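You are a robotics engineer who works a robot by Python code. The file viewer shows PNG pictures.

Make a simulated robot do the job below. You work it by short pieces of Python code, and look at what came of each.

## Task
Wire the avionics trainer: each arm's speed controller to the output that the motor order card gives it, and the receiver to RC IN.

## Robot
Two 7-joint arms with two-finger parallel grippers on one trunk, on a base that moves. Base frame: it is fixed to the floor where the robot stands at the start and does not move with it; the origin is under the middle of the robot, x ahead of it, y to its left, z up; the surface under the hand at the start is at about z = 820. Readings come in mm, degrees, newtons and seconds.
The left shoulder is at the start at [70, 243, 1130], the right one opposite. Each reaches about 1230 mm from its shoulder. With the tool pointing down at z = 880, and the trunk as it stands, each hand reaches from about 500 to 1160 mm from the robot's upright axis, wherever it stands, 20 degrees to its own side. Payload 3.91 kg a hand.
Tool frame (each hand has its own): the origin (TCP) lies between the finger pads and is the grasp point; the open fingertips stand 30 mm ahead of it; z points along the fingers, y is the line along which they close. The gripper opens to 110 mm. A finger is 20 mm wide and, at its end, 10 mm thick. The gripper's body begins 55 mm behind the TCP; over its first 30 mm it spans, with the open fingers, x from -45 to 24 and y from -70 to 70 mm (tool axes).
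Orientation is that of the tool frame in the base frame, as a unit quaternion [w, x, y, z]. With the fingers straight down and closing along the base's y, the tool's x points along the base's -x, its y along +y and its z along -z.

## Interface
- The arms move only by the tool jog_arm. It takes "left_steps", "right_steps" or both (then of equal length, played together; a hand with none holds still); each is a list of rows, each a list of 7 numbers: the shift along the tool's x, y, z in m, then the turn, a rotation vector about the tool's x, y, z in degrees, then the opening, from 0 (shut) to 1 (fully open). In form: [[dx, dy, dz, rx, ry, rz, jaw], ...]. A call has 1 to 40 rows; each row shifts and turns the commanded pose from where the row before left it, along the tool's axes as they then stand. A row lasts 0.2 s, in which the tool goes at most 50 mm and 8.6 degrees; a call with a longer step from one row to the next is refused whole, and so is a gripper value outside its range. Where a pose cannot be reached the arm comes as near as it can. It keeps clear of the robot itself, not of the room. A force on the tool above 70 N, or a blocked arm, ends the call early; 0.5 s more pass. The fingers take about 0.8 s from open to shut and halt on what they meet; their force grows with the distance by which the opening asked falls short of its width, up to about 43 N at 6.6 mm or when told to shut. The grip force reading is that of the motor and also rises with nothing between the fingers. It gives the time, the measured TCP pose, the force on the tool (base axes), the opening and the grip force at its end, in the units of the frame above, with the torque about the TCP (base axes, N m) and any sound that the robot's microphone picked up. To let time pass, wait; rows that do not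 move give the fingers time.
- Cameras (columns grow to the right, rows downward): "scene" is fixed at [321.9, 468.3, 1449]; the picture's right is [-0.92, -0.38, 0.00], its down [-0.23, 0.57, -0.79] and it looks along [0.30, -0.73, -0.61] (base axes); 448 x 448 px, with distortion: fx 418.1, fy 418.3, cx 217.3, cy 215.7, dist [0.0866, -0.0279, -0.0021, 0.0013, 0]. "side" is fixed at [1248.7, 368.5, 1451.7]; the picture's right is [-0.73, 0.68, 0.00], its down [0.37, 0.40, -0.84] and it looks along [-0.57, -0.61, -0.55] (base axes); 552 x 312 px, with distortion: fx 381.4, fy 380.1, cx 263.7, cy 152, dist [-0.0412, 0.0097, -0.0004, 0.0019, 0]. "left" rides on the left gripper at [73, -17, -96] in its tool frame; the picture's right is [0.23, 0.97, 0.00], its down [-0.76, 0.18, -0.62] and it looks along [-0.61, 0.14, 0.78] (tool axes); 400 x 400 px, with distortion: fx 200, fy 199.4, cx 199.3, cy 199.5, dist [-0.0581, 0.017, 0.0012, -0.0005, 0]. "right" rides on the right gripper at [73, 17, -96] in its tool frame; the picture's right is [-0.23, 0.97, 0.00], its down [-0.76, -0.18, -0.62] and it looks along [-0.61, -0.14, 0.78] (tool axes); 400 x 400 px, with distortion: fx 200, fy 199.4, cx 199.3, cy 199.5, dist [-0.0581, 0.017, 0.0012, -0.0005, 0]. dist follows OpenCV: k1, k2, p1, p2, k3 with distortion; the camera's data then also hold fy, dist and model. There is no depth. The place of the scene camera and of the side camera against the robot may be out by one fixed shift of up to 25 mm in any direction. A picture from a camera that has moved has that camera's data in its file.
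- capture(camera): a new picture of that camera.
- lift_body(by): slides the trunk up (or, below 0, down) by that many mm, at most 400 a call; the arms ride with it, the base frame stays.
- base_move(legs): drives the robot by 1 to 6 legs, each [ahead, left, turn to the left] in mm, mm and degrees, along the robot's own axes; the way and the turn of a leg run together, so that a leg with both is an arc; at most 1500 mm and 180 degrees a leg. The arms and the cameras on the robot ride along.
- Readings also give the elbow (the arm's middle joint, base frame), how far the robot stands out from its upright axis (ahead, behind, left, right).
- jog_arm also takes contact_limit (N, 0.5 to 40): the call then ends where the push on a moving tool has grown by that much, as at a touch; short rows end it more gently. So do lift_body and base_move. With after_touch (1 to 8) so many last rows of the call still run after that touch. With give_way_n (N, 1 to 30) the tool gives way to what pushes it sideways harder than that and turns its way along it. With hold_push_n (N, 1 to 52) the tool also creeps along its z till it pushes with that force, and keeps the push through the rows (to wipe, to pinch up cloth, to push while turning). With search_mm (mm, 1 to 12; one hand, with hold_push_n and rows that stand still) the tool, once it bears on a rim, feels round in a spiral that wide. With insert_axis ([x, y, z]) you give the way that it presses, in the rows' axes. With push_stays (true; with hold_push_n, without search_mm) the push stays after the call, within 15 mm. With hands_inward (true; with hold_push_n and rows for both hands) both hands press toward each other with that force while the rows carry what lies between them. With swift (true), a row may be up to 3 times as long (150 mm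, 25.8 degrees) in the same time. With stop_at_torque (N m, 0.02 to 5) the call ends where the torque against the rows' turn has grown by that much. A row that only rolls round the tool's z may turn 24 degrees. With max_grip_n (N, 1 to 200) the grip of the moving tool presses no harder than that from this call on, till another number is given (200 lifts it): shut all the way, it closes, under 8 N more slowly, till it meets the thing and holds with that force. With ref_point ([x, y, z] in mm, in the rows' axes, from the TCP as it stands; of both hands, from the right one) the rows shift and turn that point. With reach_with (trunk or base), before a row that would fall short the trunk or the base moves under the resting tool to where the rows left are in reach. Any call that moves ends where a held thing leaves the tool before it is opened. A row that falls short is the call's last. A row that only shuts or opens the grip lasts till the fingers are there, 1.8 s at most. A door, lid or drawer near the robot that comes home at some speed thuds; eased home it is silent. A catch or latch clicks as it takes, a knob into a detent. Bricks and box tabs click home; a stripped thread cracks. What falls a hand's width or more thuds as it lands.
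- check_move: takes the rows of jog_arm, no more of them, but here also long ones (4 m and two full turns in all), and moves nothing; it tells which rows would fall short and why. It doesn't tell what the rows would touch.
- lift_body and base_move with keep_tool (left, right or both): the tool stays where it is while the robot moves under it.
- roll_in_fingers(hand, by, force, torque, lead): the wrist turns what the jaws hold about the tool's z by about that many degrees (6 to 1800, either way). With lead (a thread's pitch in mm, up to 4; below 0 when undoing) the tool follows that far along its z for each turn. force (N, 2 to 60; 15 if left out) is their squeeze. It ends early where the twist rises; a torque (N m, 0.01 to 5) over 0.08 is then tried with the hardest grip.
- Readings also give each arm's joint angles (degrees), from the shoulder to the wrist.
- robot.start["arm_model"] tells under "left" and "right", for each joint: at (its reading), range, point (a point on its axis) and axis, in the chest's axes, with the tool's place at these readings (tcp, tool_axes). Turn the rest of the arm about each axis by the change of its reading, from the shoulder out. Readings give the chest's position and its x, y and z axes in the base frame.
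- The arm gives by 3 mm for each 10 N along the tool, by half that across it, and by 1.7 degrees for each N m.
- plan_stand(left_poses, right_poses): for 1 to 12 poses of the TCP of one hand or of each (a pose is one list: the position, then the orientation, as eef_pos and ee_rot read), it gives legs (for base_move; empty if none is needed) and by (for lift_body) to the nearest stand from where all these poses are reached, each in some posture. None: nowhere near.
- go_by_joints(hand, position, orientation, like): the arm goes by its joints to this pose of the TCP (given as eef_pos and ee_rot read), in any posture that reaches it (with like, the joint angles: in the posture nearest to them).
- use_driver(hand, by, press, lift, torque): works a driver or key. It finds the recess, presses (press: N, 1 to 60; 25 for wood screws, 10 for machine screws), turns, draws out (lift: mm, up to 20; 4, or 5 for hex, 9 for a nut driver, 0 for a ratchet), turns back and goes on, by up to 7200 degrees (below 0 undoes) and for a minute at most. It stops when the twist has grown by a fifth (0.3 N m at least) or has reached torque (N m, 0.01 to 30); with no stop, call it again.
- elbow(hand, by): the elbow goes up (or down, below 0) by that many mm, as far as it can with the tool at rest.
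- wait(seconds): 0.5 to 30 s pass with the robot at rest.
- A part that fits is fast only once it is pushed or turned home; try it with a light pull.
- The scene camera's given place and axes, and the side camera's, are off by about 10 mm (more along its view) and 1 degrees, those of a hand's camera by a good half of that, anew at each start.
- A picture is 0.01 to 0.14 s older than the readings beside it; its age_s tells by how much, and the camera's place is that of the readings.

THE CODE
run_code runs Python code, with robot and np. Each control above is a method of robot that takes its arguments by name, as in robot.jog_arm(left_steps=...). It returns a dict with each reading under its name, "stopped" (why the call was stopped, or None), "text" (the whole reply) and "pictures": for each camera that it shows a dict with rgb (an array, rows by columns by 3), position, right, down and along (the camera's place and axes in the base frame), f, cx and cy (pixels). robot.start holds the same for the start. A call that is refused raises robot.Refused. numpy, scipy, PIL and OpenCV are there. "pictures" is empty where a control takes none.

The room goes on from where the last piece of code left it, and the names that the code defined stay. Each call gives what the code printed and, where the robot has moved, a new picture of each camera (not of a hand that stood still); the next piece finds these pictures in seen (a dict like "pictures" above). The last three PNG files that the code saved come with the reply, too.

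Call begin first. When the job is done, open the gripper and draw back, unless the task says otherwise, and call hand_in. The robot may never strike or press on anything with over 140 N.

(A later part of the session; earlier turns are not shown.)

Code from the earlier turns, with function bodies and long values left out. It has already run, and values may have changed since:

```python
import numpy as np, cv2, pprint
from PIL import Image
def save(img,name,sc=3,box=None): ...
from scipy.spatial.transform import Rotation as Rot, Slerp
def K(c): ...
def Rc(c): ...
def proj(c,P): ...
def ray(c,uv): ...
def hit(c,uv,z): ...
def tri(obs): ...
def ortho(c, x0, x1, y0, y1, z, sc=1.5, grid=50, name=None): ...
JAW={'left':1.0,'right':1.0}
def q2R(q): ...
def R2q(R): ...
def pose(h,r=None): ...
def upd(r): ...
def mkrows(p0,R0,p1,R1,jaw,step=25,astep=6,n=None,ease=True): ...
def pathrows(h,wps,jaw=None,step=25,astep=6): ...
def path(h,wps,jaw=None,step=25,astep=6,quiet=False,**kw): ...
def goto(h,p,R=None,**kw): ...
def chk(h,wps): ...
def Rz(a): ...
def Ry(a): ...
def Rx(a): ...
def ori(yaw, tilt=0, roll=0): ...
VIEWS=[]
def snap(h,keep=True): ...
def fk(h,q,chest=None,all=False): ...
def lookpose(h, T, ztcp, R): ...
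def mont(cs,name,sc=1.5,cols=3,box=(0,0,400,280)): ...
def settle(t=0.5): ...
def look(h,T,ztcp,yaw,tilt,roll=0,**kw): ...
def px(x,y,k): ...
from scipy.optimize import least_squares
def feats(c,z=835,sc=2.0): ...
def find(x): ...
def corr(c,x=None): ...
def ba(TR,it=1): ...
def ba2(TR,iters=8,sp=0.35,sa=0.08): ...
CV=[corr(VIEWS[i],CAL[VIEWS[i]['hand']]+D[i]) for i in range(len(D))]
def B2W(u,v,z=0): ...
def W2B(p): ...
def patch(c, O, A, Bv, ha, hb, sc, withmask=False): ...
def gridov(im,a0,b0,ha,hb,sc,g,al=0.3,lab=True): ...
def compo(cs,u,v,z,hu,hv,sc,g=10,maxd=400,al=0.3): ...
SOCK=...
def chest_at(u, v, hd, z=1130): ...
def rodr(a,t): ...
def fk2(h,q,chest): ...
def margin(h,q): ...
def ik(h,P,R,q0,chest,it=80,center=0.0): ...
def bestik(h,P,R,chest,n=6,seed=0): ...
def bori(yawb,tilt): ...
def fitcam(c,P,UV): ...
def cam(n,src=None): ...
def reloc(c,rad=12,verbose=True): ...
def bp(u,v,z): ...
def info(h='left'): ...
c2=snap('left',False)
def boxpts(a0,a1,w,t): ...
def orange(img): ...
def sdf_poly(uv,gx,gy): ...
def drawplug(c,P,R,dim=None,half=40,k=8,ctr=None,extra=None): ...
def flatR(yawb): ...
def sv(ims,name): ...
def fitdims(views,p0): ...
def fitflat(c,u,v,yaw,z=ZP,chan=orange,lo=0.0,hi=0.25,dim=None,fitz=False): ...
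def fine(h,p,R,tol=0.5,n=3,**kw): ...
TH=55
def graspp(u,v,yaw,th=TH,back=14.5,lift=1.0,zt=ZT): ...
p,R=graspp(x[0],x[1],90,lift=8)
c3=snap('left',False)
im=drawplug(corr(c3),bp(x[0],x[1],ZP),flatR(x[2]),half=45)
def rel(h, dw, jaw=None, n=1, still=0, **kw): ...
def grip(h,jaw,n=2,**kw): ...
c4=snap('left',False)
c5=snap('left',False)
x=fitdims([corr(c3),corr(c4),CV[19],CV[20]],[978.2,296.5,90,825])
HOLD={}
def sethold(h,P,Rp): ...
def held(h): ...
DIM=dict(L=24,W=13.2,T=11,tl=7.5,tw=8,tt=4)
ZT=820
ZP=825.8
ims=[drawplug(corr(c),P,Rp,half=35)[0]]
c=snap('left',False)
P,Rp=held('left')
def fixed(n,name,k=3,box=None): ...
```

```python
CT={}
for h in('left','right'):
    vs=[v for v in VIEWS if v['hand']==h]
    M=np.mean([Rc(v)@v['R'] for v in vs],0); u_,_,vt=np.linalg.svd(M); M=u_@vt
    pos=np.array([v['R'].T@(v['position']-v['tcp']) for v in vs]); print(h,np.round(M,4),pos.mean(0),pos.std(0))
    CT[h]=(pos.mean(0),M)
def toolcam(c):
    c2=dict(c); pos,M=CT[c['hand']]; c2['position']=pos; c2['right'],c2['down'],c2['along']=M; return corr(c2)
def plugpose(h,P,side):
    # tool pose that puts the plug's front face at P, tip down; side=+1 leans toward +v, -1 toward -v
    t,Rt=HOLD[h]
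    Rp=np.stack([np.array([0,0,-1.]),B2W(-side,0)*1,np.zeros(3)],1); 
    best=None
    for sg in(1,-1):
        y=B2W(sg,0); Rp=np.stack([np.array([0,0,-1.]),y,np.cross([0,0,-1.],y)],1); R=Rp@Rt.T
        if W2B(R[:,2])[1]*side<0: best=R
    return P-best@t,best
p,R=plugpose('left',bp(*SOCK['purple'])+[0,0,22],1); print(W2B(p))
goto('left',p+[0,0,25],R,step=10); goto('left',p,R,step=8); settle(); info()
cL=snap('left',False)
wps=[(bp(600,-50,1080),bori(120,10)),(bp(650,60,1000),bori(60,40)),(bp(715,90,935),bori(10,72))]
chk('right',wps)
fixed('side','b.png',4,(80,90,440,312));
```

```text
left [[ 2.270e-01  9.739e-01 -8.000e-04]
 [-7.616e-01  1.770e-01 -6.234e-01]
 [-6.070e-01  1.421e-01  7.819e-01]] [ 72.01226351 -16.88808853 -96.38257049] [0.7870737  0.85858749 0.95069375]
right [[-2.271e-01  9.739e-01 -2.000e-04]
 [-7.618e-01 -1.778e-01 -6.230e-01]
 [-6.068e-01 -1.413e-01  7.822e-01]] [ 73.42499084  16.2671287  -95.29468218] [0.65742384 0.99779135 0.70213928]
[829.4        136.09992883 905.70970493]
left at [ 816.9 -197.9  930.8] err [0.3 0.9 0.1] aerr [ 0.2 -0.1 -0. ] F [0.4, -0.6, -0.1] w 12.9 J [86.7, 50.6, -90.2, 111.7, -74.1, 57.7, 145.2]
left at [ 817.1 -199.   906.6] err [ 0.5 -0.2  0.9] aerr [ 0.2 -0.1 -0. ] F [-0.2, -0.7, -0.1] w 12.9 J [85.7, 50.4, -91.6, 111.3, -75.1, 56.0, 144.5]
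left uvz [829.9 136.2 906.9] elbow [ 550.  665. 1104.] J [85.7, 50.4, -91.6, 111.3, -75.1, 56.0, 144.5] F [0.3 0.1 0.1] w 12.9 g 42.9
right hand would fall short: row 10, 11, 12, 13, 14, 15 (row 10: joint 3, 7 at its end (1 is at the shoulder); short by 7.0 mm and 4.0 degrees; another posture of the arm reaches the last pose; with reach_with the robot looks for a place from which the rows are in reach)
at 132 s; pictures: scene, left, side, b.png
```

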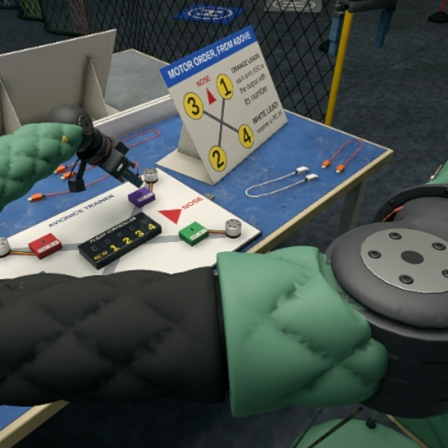

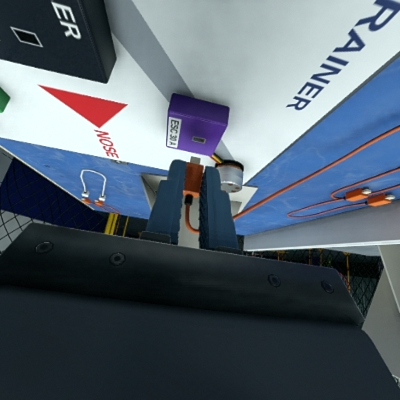

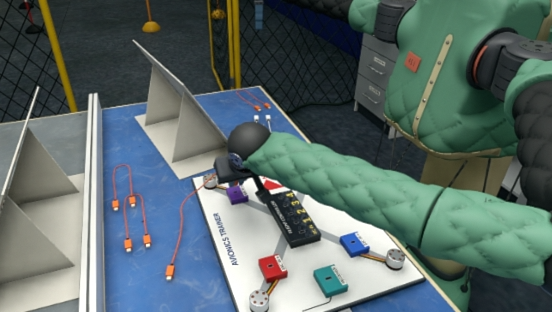

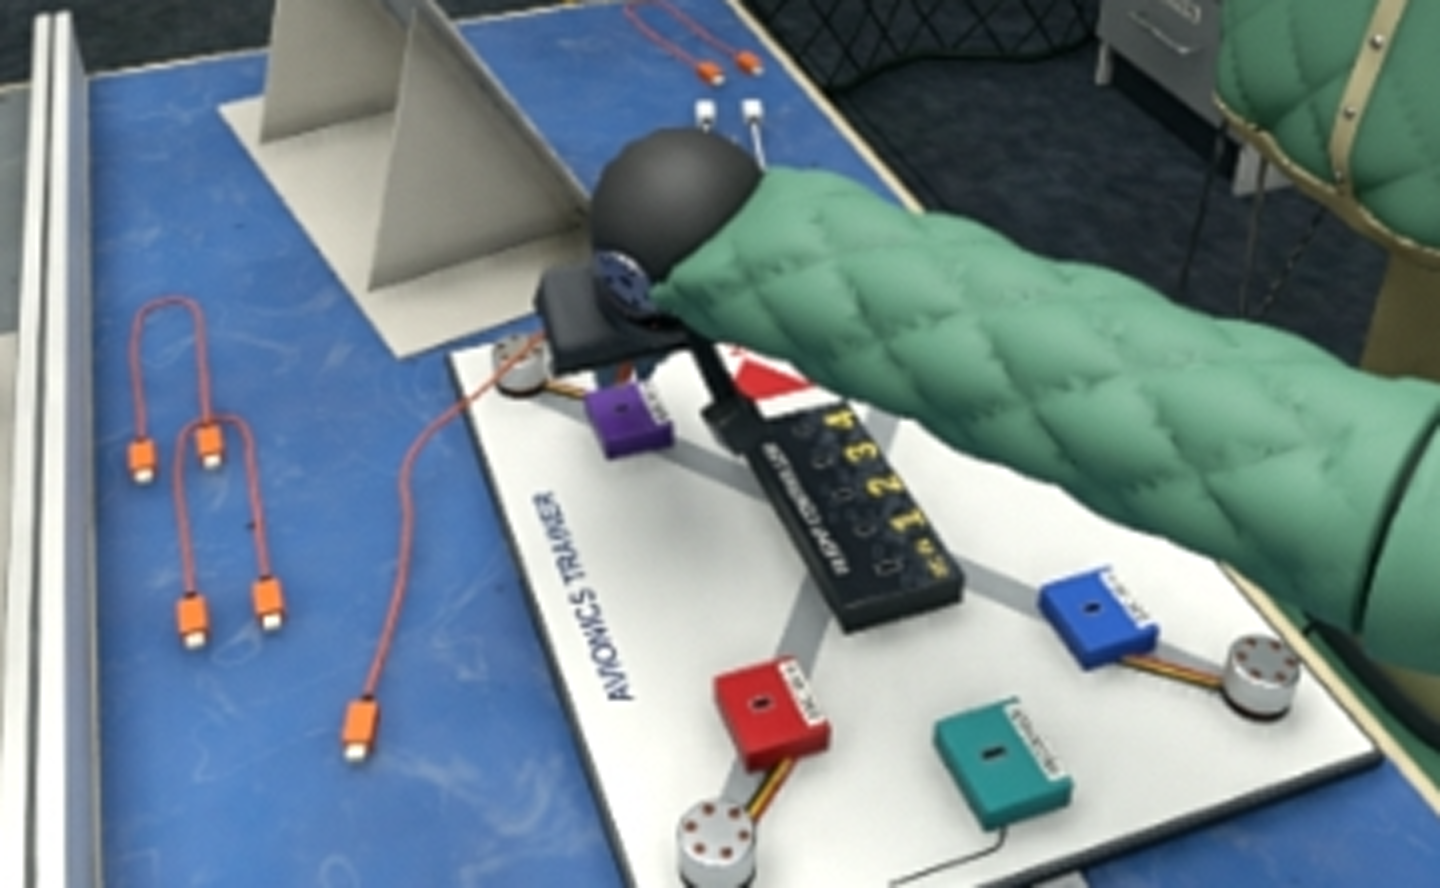

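```python
for h in('left','right'):
    idx=[i for i,v in enumerate(VIEWS[:len(CV)]) if v['hand']==h]
    d1=np.array([VIEWS[i]['R'].T@(CV[i]['position']-VIEWS[i]['tcp']) for i in idx]); d2=np.array([VIEWS[i]['R'].T@(CV[i]['position']-VIEWS[i]['position']) for i in idx])
    print(h,'vs tcp',d1.mean(0),d1.std(0),'vs campos',d2.mean(0),d2.std(0))
CT['left']=(np.array([73,-17,-96.]),CT['left'][1]);CT['right']=(np.array([73,17,-96.]),CT['right'][1])
wps=[(bp(620,-50,1060),bori(190,-10)),(bp(690,70,960),bori(195,-22)),(bp(705,80,905),bori(195,-22))]
r=chk('right',wps)
if 'every row' in r['text']:
    path('right',wps); settle(); info('right')
    cR=snap('right',False); cR2,off=reloc(cR); cL=snap('left',False); cL2,offL=reloc(cL)
    P,Rp=held('left')
    sv(drawplug(cR2,P,Rp,half=45),'a.png'); sv(drawplug(corr(cL),P,Rp,half=45),'b.png')
```

```text
left vs tcp [ 76.3026208  -12.28925387 -98.89570303] [0.71509754 0.6690813  0.70601418] vs campos [ 4.29035729  4.59883465 -2.51313254] [0.34215775 0.50271346 0.45065283]
right vs tcp [ 74.20061002  18.66670963 -91.82253673] [0.69932675 0.82556812 0.72503116] vs campos [0.77561918 2.39958094 3.47214544] [0.23292632 0.38217208 0.1146012 ]
every row is in reach
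right at [ 680.3 -202.   903.4] err [ 0.1 -0.2 -1.6] aerr [-0.2  0.1  0.2] F [-0.1, -0.8, 0.7] w 110.1 J [82.2, 28.6, -88.1, 127.5, 61.1, -90.2, 82.6]
right uvz [705.6  79.9 903. ] elbow [ 662. -440. 1067.] J [82.2, 28.6, -88.1, 127.5, 61.1, -90.1, 82.5] F [-0.2 -0.5 -0.8] w 110.1 g 0.0
reloc n 32 med 0.19 true minus read (board axes) [ 0.53  0.06 -0.78] rot [ 0.03 -0.01 -0.01]
reloc n 80 med 0.3 true minus read (board axes) [-1.36  1.73 -1.82] rot [ 0.03 -0.13  0.  ]
at 138 s; pictures: scene, right, side, a.png, b.png
```

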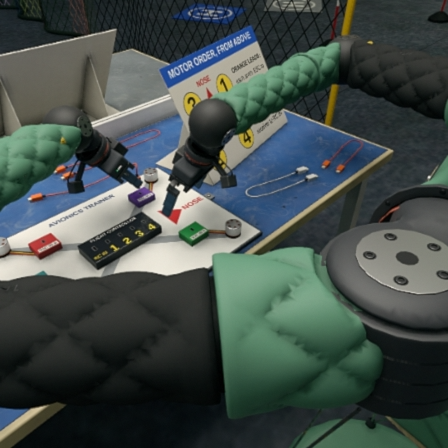

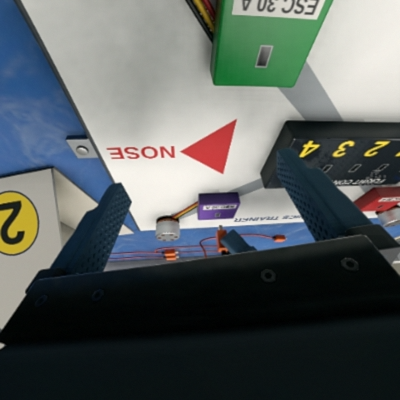

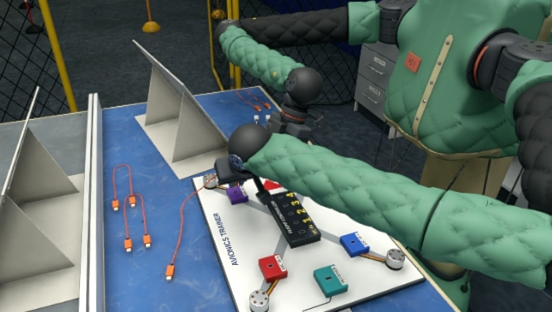

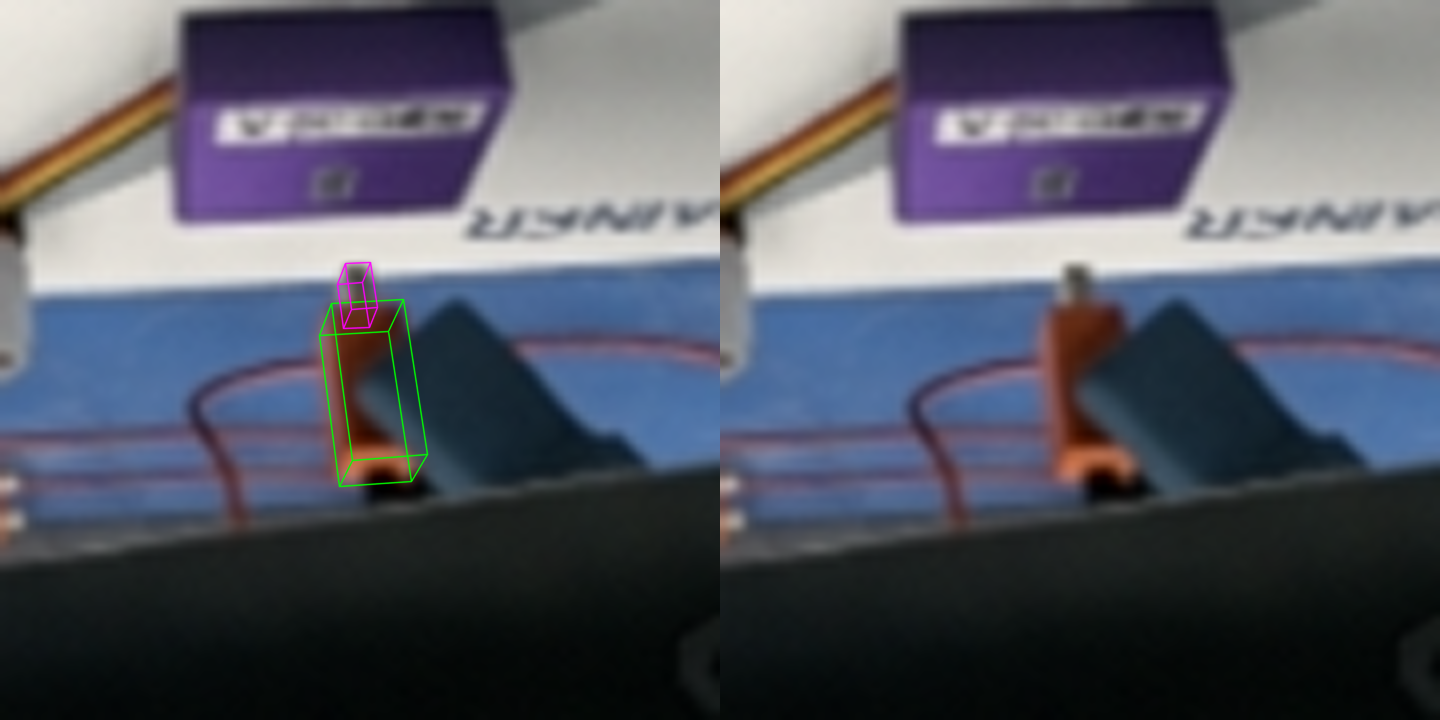

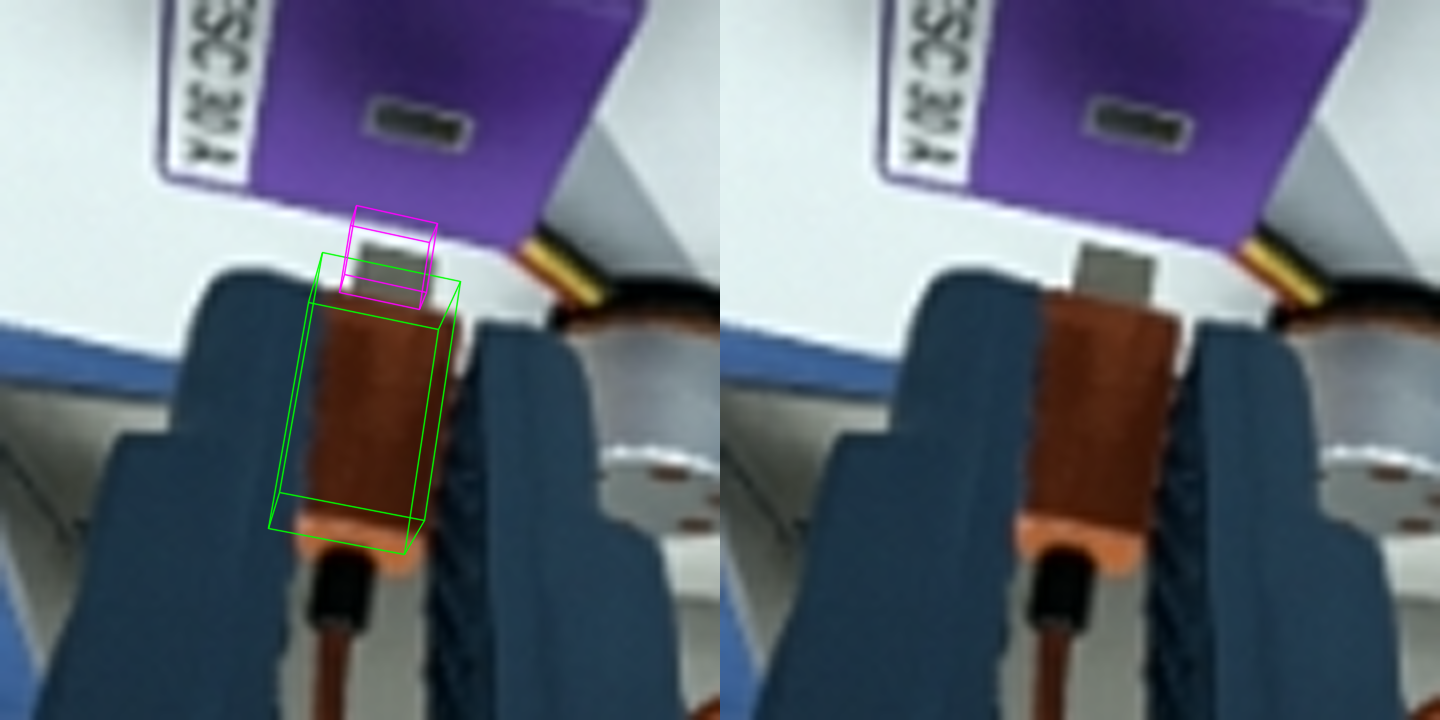

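```python
def sockpoly(k,a=11,b=7):
    u,v,z=SOCK[k]
    if k in('rc','rx'): a+=3
    return np.array([bp(u+i*a/2,v+j*b/2,z) for i,j in((1,1),(1,-1),(-1,-1),(-1,1))])
P,Rp=held('left'); print(W2B(P))
sv([drawplug(cR2,P,Rp,half=36,k=10,extra=[sockpoly('purple')])[0],drawplug(cL2,P,Rp,half=36,k=10,extra=[sockpoly('purple')])[0]],'a.png')
tc=toolcam(cL); sv([drawplug(tc,*HOLD['left'],half=36,k=10)[0]],'b.png')
p,R=pose('left'); print('cam by tcp',W2B(p+R@tc['position']),'reloc',W2B(cL2['position']),'read',W2B(corr(cL)['position']))
```

```text
[829.47370408 118.01118034 872.32286437]
cam by tcp [817.5039744  257.92343333 942.16595861] reloc [816.57333392 259.54174036 940.62709199] read [818.18163096 257.81965319 942.45283452]
at 138 s; pictures: a.png, b.png
```

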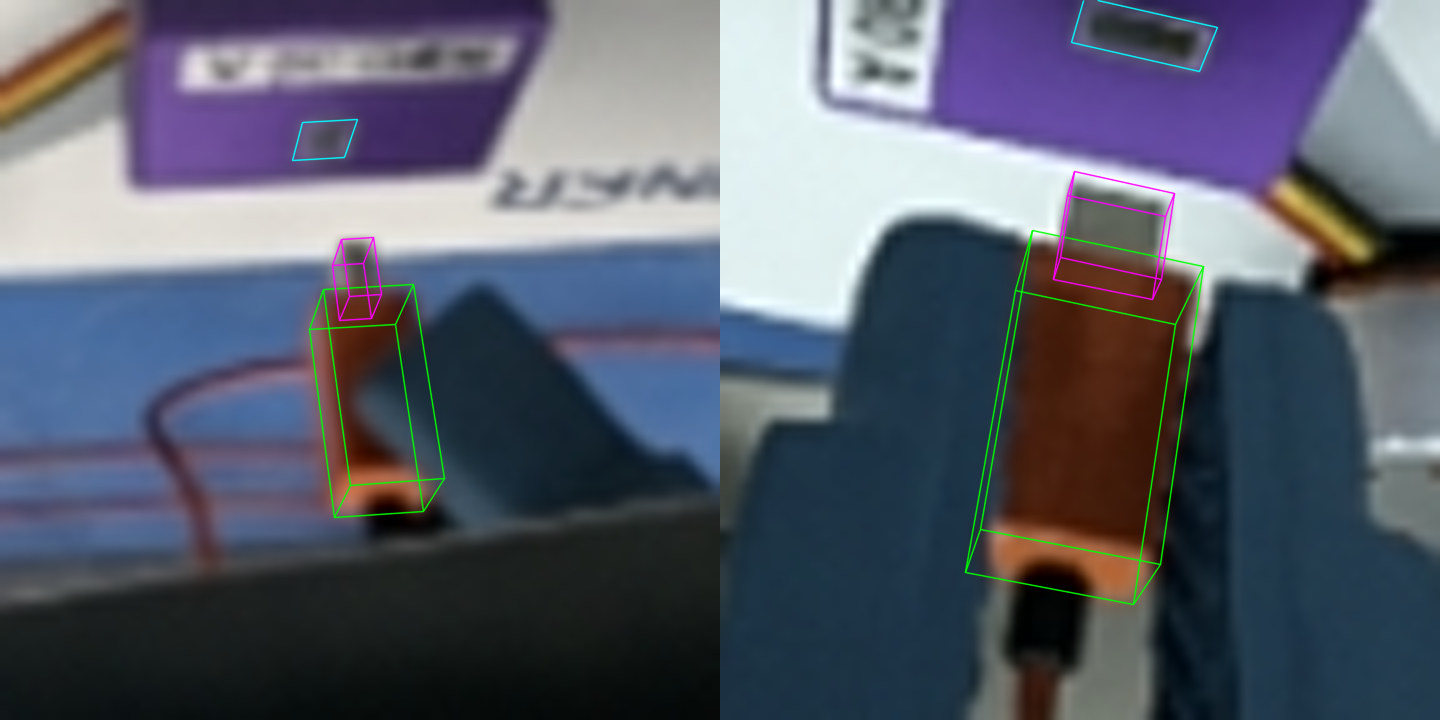

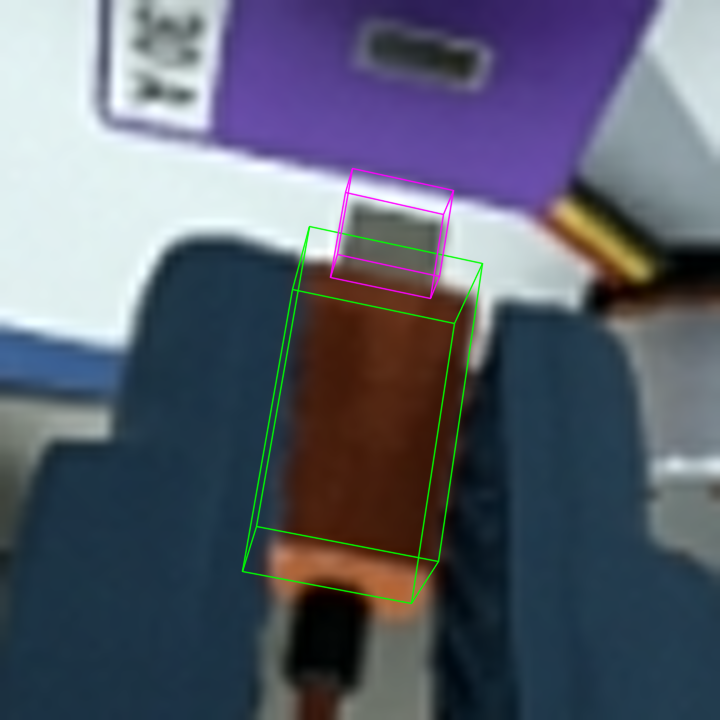

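```python
DIM=dict(L=23.3,W=13,T=10.3,tl=7.2,tw=7.8,tt=3.6)
p,R=plugpose('left',bp(*SOCK['purple'])+[0,0,7.2+3],1)
goto('left',p,R,step=4); settle(); P,Rp=held('left'); print(W2B(P),W2B(Rp[:,0]))
def both(k,h='left',o='right',half=30):
    P,Rp=held(h); ims=[]
    for n in(o,h):
        if n is None: continue
        c=snap(n,False); c2,off=reloc(c); ims.append(drawplug(c2,P,Rp,half=half,k=10,extra=[sockpoly(k)],ctr=proj(c2,P)[0]))
    Image.fromarray(np.vstack([np.hstack([i[0] for i in ims]),np.hstack([i[1] for i in ims])])).save('a.png')
both('purple')
```

```text
left at [ 816.3 -200.8  893.2] err [-0.3 -2.  -0.7] aerr [-0.1 -0.  -0.2] F [-0.2, -0.4, 0.4] w 12.9 J [84.9, 50.0, -92.1, 111.4, -76.2, 54.8, 144.6]
[828.51219237 113.36623736 859.02286437] [ 9.22739037e-04 -1.65342095e-03 -9.99998207e-01]
reloc n 34 med 0.23 true minus read (board axes) [ 0.56  0.11 -0.75] rot [-0.02  0.03 -0.  ]
reloc n 77 med 0.25 true minus read (board axes) [-0.04 -0.03  0.16] rot [-0.    0.19 -0.05]
at 141 s; pictures: scene, left, side, a.png
```

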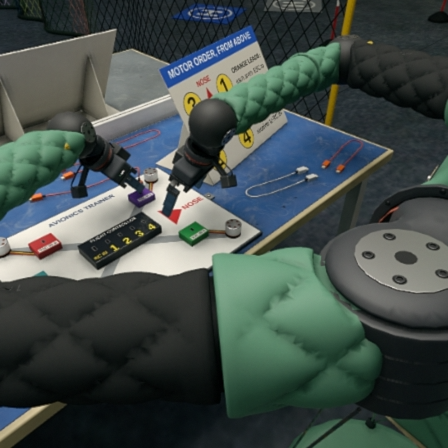

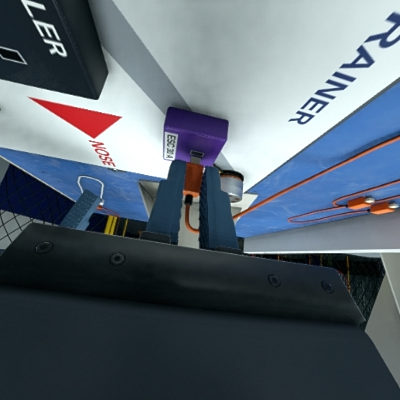

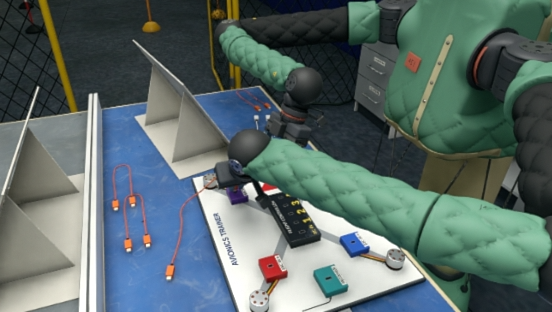

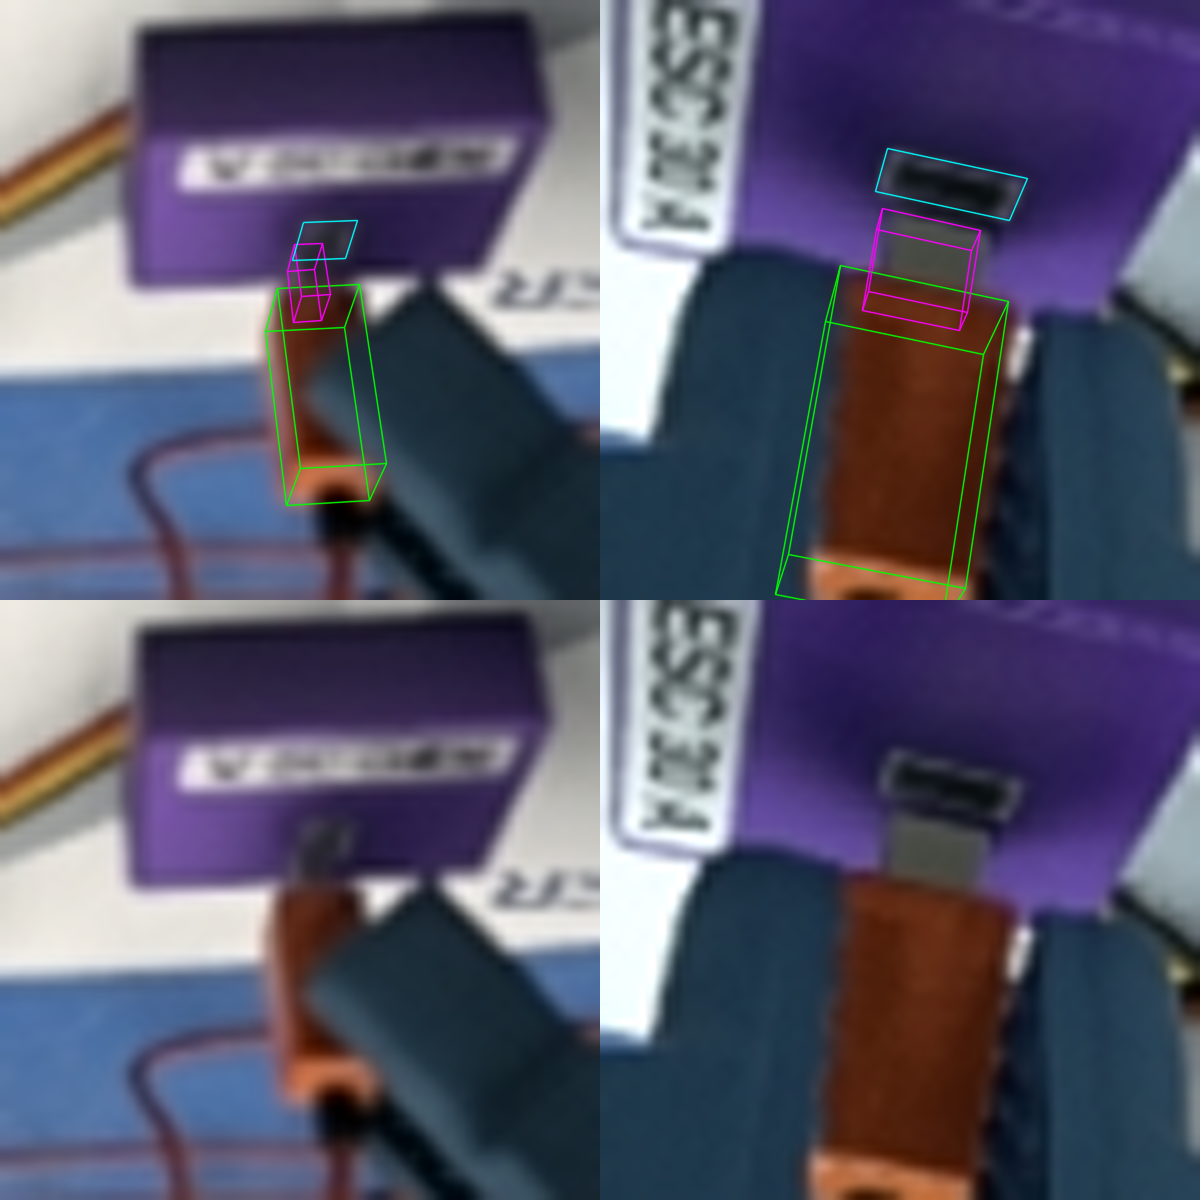

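```python
def servo(h,Pt,Rt=None,tol=0.5,n=6,gain=0.7,verbose=True):
    # bring the held plug's front face to Pt by readings
    for i in range(n):
        P,Rp=held(h); d=W2B(Pt-P)
        if verbose: print('  off',np.round(-d,1))
        if np.linalg.norm(d[:2])<tol and abs(d[2])<1.0: return
        rel(h,d*gain,still=3)
    P,Rp=held(h); print('  off',np.round(W2B(P-Pt),1))
servo('left',bp(*SOCK['purple'])+[0,0,7.2+2.5])
both('purple')
```

```text
off [-0.9 -3.   0.1]
  off [1.3 0.4 0.4]
  off [ 0.3 -2.  -0.2]
  off [0.4 1.2 0.7]
  off [-0.2  0.4 -0.9]
reloc n 36 med 0.23 true minus read (board axes) [ 0.51  0.1  -0.69] rot [-0.02  0.04 -0.01]
reloc n 71 med 0.33 true minus read (board axes) [-0.26  1.81 -1.17] rot [-0.06  0.07  0.04]
at 144 s; pictures: scene, left, side, a.png
```

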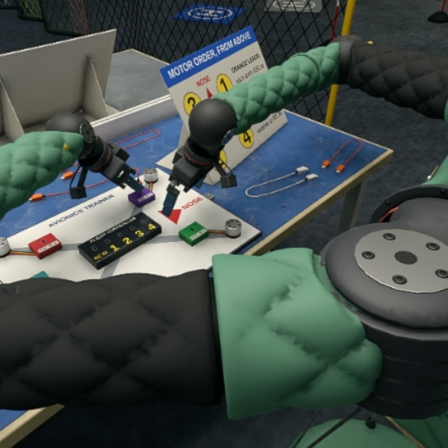

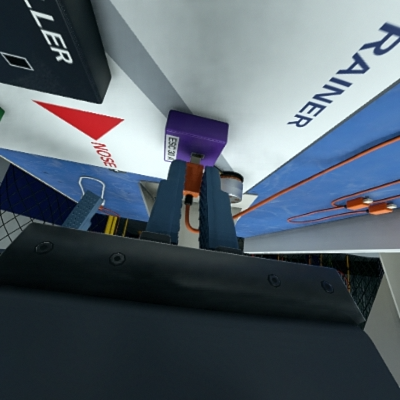

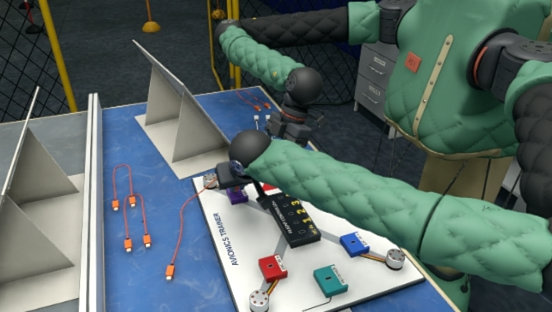

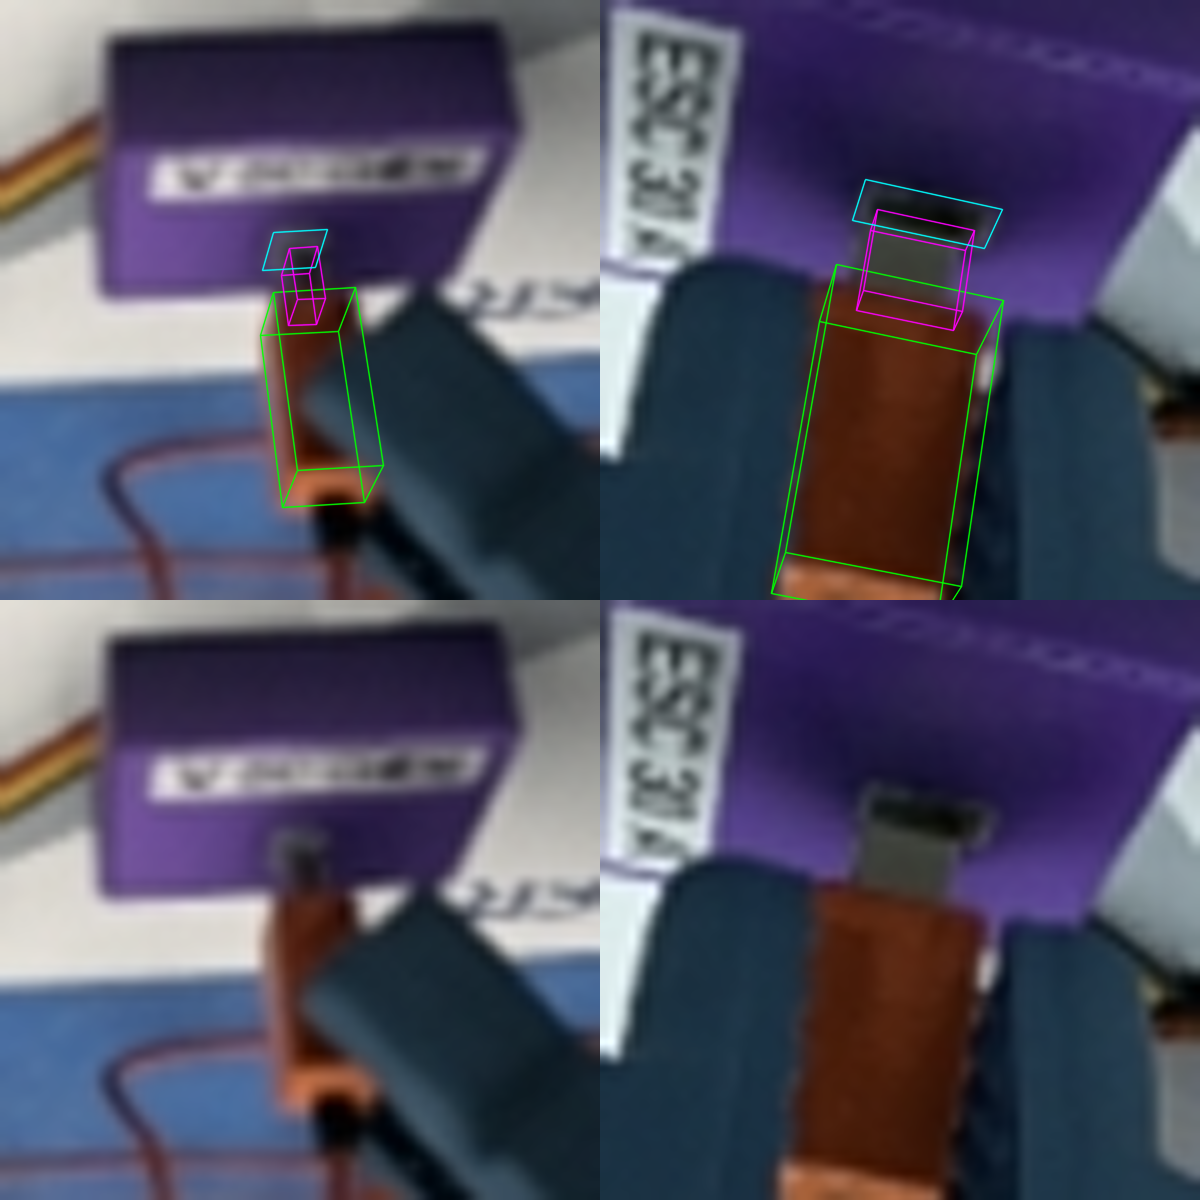

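```python
# plug pose in the hand camera's frame, from the two-view check
Pw=bp(829.6,118.0,873.0); Rpw=np.stack([[0,0,-1.],held('left')[1][:,1],held('left')[1][:,2]],1)
INC={'left':Rc(cL2)@(Pw-cL2['position'])}
tcL=toolcam(cL); print('plug in tool by camera',tcL['position']+Rc(tcL).T@INC['left'],'by reading',HOLD['left'][0])
def seeplug(h='left',verbose=False):
    c=snap(h,False); c2,off=reloc(c,verbose=verbose)
    return c2,c2['position']+Rc(c2).T@INC[h],off
def vservo(h,k,above,n=4,tol=0.45):
    T=bp(*SOCK[k])+[0,0,DIM['tl']+above]
    for i in range(n+1):
        c2,P,off=seeplug(h); d=W2B(P-T); print('  seen off',np.round(d,1),'read off',np.round(W2B(held(h)[0]-T),1))
        if off is None or i==n or (np.linalg.norm(d[:2])<tol and abs(d[2])<1.2): break
        rel(h,-d,still=3)
    return c2,P
def show(k,c2,P,h='left',o=None,half=30,name='a.png'):
    Rp=held(h)[1]; ims=[drawplug(c2,P,Rp,half=half,k=10,extra=[sockpoly(k)],ctr=proj(c2,P)[0])]
    if o:
        c=snap(o,False); c3,off=reloc(c,verbose=False); ims.append(drawplug(c3,P,Rp,half=half,k=10,extra=[sockpoly(k)],ctr=proj(c3,P)[0]))
        Image.fromarray(np.vstack([np.hstack([i[0] for i in ims]),np.hstack([i[1] for i in ims])])).save(name)
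    else: sv(ims[0],name)
c2,P=vservo('left','purple',2.5); show('purple',c2,P,o='right')
```

```text
plug in tool by camera [ 1.67711871  0.70948346 38.92079607] by reading [ 3.91738258  0.         39.54315419]
  seen off [-0.9  0.6  0.8] read off [-0.2  0.4 -0.9]
  seen off [-0.1 -0.8 -0. ] read off [-0.2  0.1 -1.6]
  seen off [ 0.2  0.8 -0.7] read off [ 0.9  1.  -2.1]
  seen off [ 0.5 -0.5  0.1] read off [ 2.  -1.7 -2.2]
  seen off [-0.6 -0.3  0.3] read off [-0.2 -0.  -0.1]
at 148 s; pictures: scene, side, a.png
```

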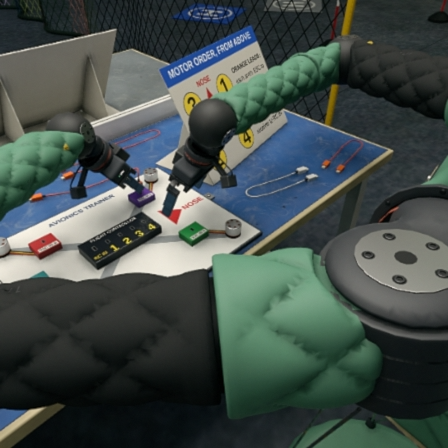

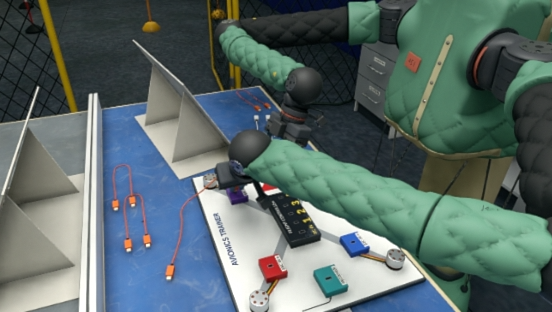

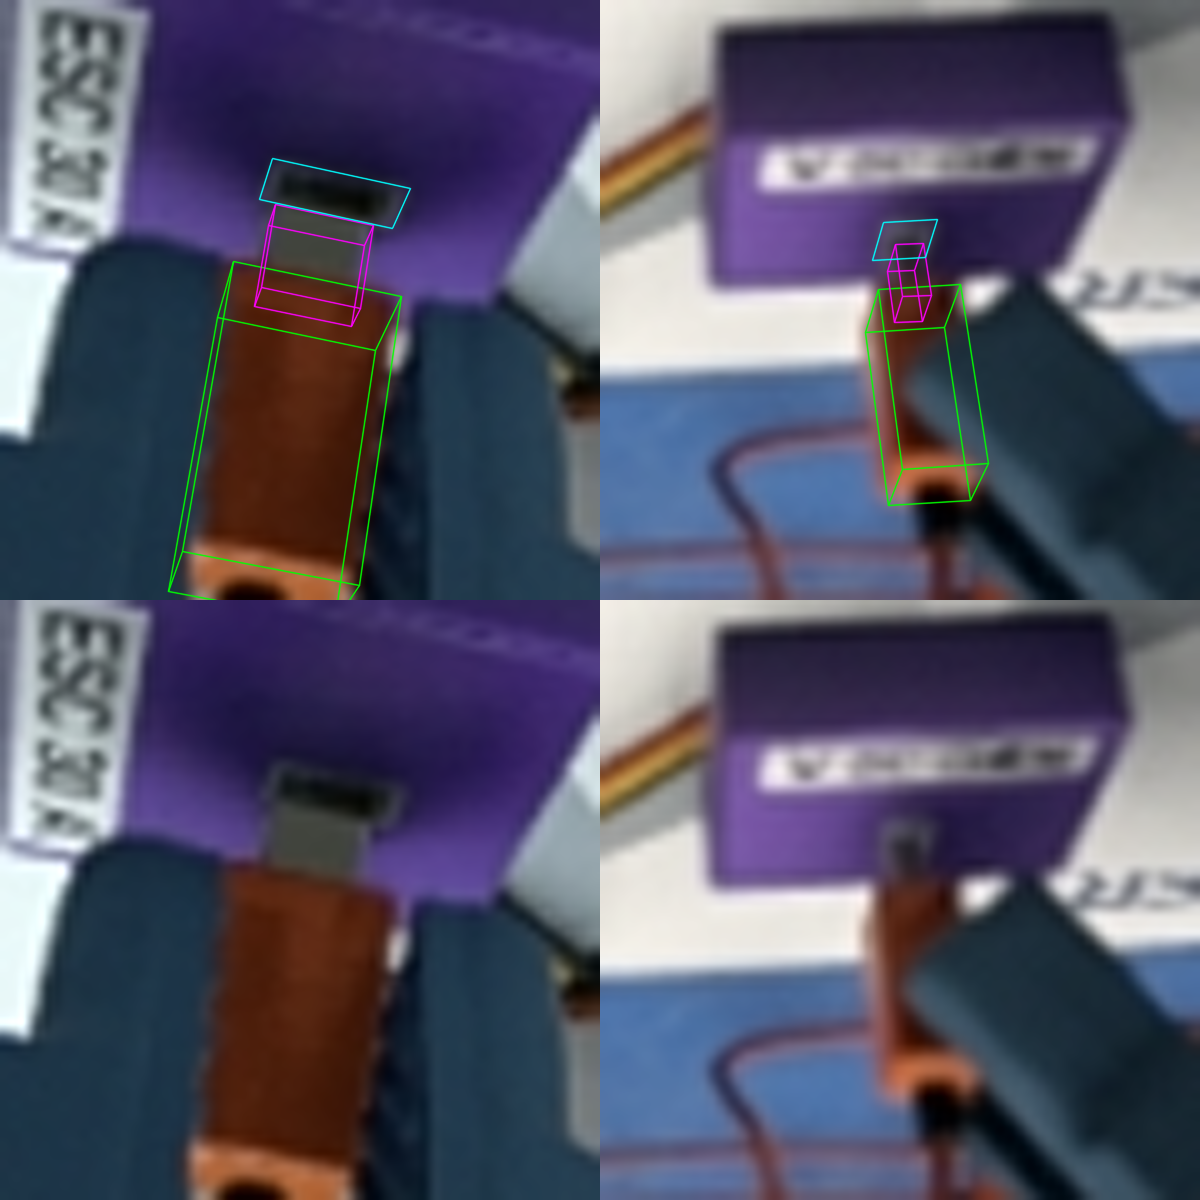

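```python
def press(h,F=15,search=3,n=10):
    p,R=pose(h); ax=R.T@np.array([0,0,-1.])
    kw=dict(hold_push_n=F,insert_axis=[float(a) for a in ax])
    if search: kw['search_mm']=search
    r=upd(robot.jog_arm(**{h+'_steps':[[0,0,0,0,0,0,0.0]]*n},**kw)); return r
r=press('left'); print(r['text'])
c2,P,off=seeplug(); print(W2B(P-bp(*SOCK['purple']))); show('purple',c2,P,o='right')
```

```text
STOPPED: stopped in row 10 (left hand): it sank and bears again, or is held from two sides; the commanded pose is now the measured one
heard: snap
time_s: 151.6
left_eef_pos: [817.3, -198.7, 882.3]
left_ee_rot: [0.173, 0.793, 0.521, -0.263]
left_wrist_force: [-3.2, 0.8, 1.9]
left_mean force: [0.87, 1.48, 7.08]
left_wrist_torque: [0.02, 0.14, -0.08]
left_gripper_width: 12.9
left_finger_force: 43.3
left_joint angles: [83.4, 50.5, -91.6, 111.1, -75.8, 53.8, 143.0]
left_elbow: [764.5, 398.5, 1088.2]
right_eef_pos: [681.2, -201.4, 904.0]
right_ee_rot: [0.189, 0.066, 0.98, -0.015]
right_wrist_force: [0.1, -0.6, 0.0]
right_mean force: [0.04, -0.18, 0.05]
right_wrist_torque: [0.01, 0.01, 0.0]
right_gripper_width: 110.1
right_finger_force: 0.0
right_joint angles: [82.1, 28.6, -88.1, 127.4, 61.1, -90.1, 82.5]
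right_elbow: [440.8, -663.7, 1065.6]
left joints allow a turn about the tool's z of: [310.0, -30.0]
the left tool went since the first touch: [0.7, 0.4, -5.8]
trunk travel left (down, up): [-578.0, 362.0]
robot x, y, heading: [109.9, -13.0, -22.8]
stands out: [792.0, 270.0, 720.0, 542.0]
chest position: [119.8, -15.5, 1131.7]
chest axes: [[0.9196, -0.3929, -0.0094], [0.3929, 0.9196, -0.0015], [0.0092, -0.0023, 1.0]]
heard: snap
stopped in row 10 (left hand): it sank and bears again, or is held from two sides; the commanded pose is now the measured one
[0.18296612 0.38589691 0.57666593]
at 152 s; pictures: scene, left, side, a.png
```

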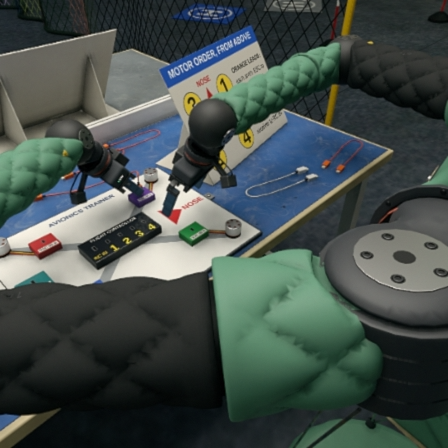

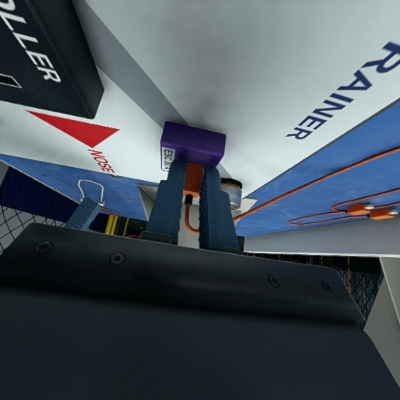

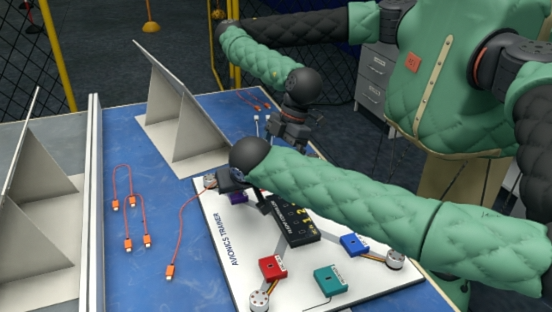

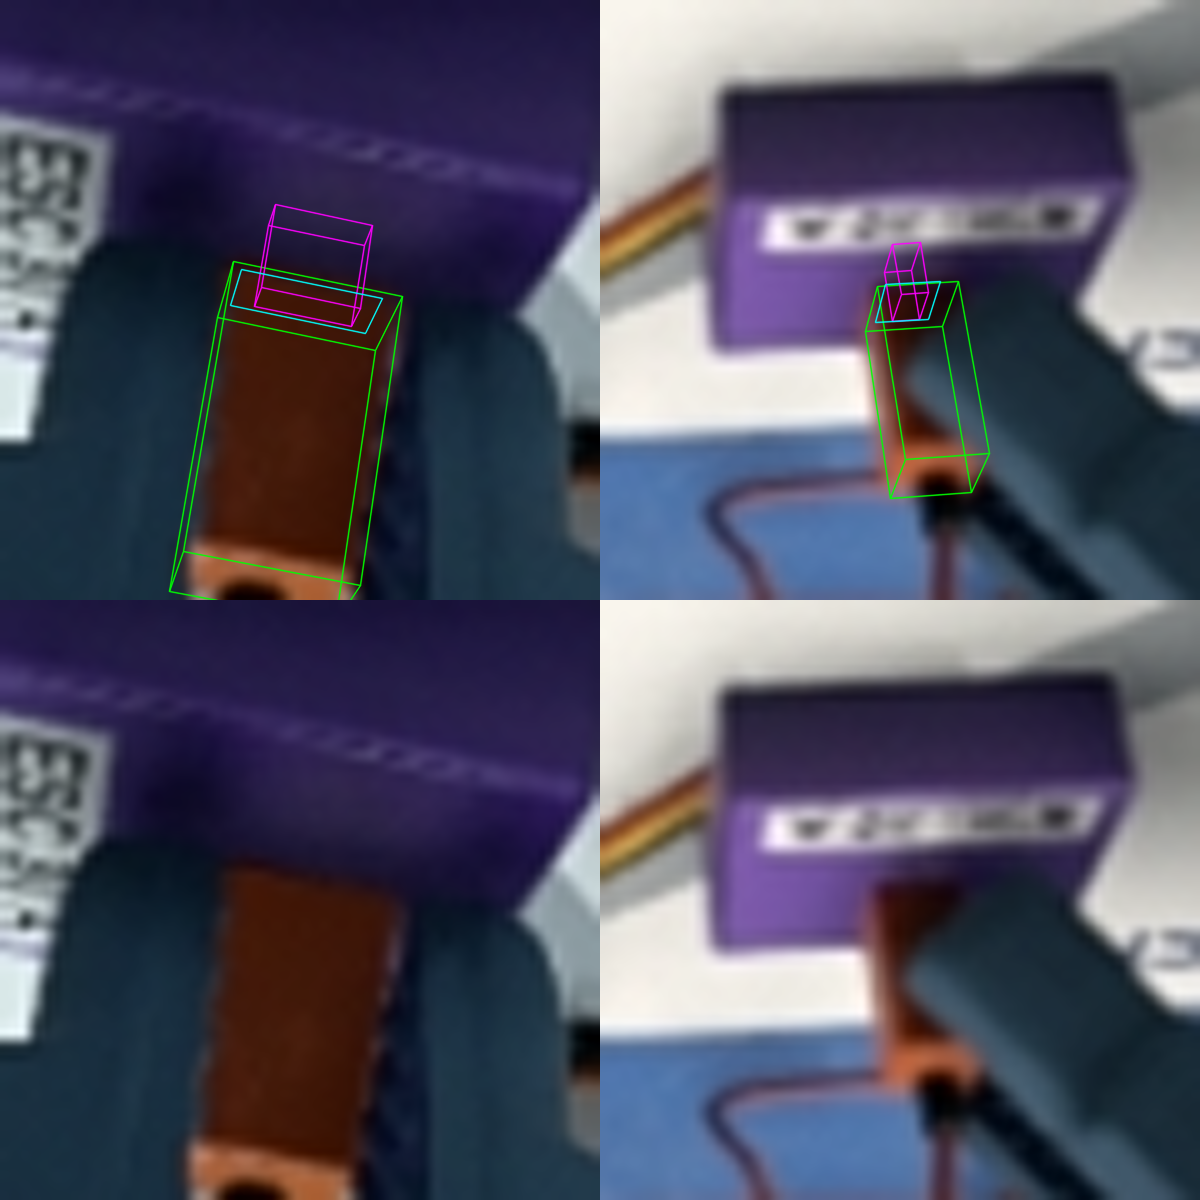

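```python
def pulltest(h,k):
    r0=settle(); f0=r0[h+'_wrist_force'][2]
    r=rel(h,(0,0,3),n=6,contact_limit=4); r=settle()
    c2,P,off=seeplug(h); print('pull: Fz before',f0,'after',r.get(h+'_mean force',r[h+'_wrist_force']),'plug over socket',np.round(W2B(P-bp(*SOCK[k])),1))
pulltest('left','purple')
r=press('left',12,0,n=8); info(); print(r.get('left_mean force'))
c2,P,off=seeplug(); print(W2B(P-bp(*SOCK['purple'])))
```

```text
STOPPED: stopped in row 5 (left hand): the force on the tool changed by as much as was asked; the commanded pose now lies on the row's line, as far along as the tool got
pull: Fz before 2.0 after [-1.85, 0.44, -2.17] plug over socket [0.2 0.3 0.5]
left uvz [830.  136.7 882.1] elbow [ 550.  666. 1088.] J [83.0, 50.6, -91.3, 111.0, -75.6, 53.6, 142.6] F [-2.7 -2.2 11.6] w 12.9 g 42.8
[-3.03, -0.05, 11.93]
[0.1797523  0.44201281 0.60261944]
at 156 s; pictures: scene, side
```

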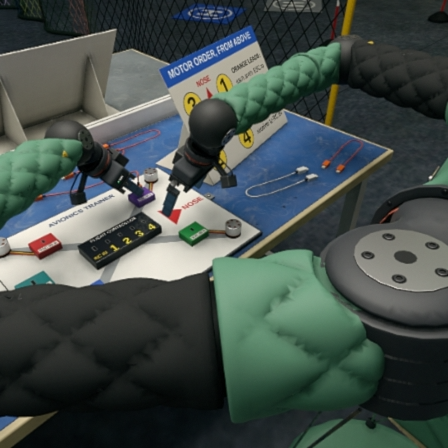

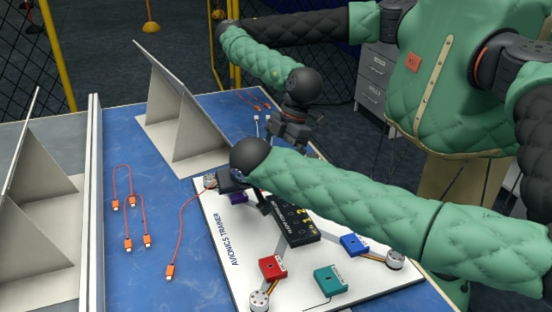

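```python
def release(h,w=0.22,back=55):
    r=settle(); f=np.array(r[h+'_wrist_force']); print('force before release',np.round(f,1))
    if f[2]>4: rel(h,(0,0,(f[2]-1.5)*0.2),still=2)
    grip(h,w,3)
    n=int(back/8); r=upd(robot.jog_arm(**{h+'_steps':[[0,0,-0.008,0,0,0,w]]*n},contact_limit=6)); info(h)
release('left')
c=snap('left',False); save(c['rgb'],'a.png')
c=snap('right',False); save(c['rgb'],'b.png')
```

```text
force before release [-4.  -1.2 10.9]
left uvz [828.6 167.5 919.3] elbow [ 530.  685. 1104.] J [84.9, 53.4, -89.5, 111.8, -72.9, 57.0, 141.4] F [ 1.  -0.6  0.1] w 23.7 g 0.0
at 161 s; pictures: scene, left, side, a.png, b.png
```

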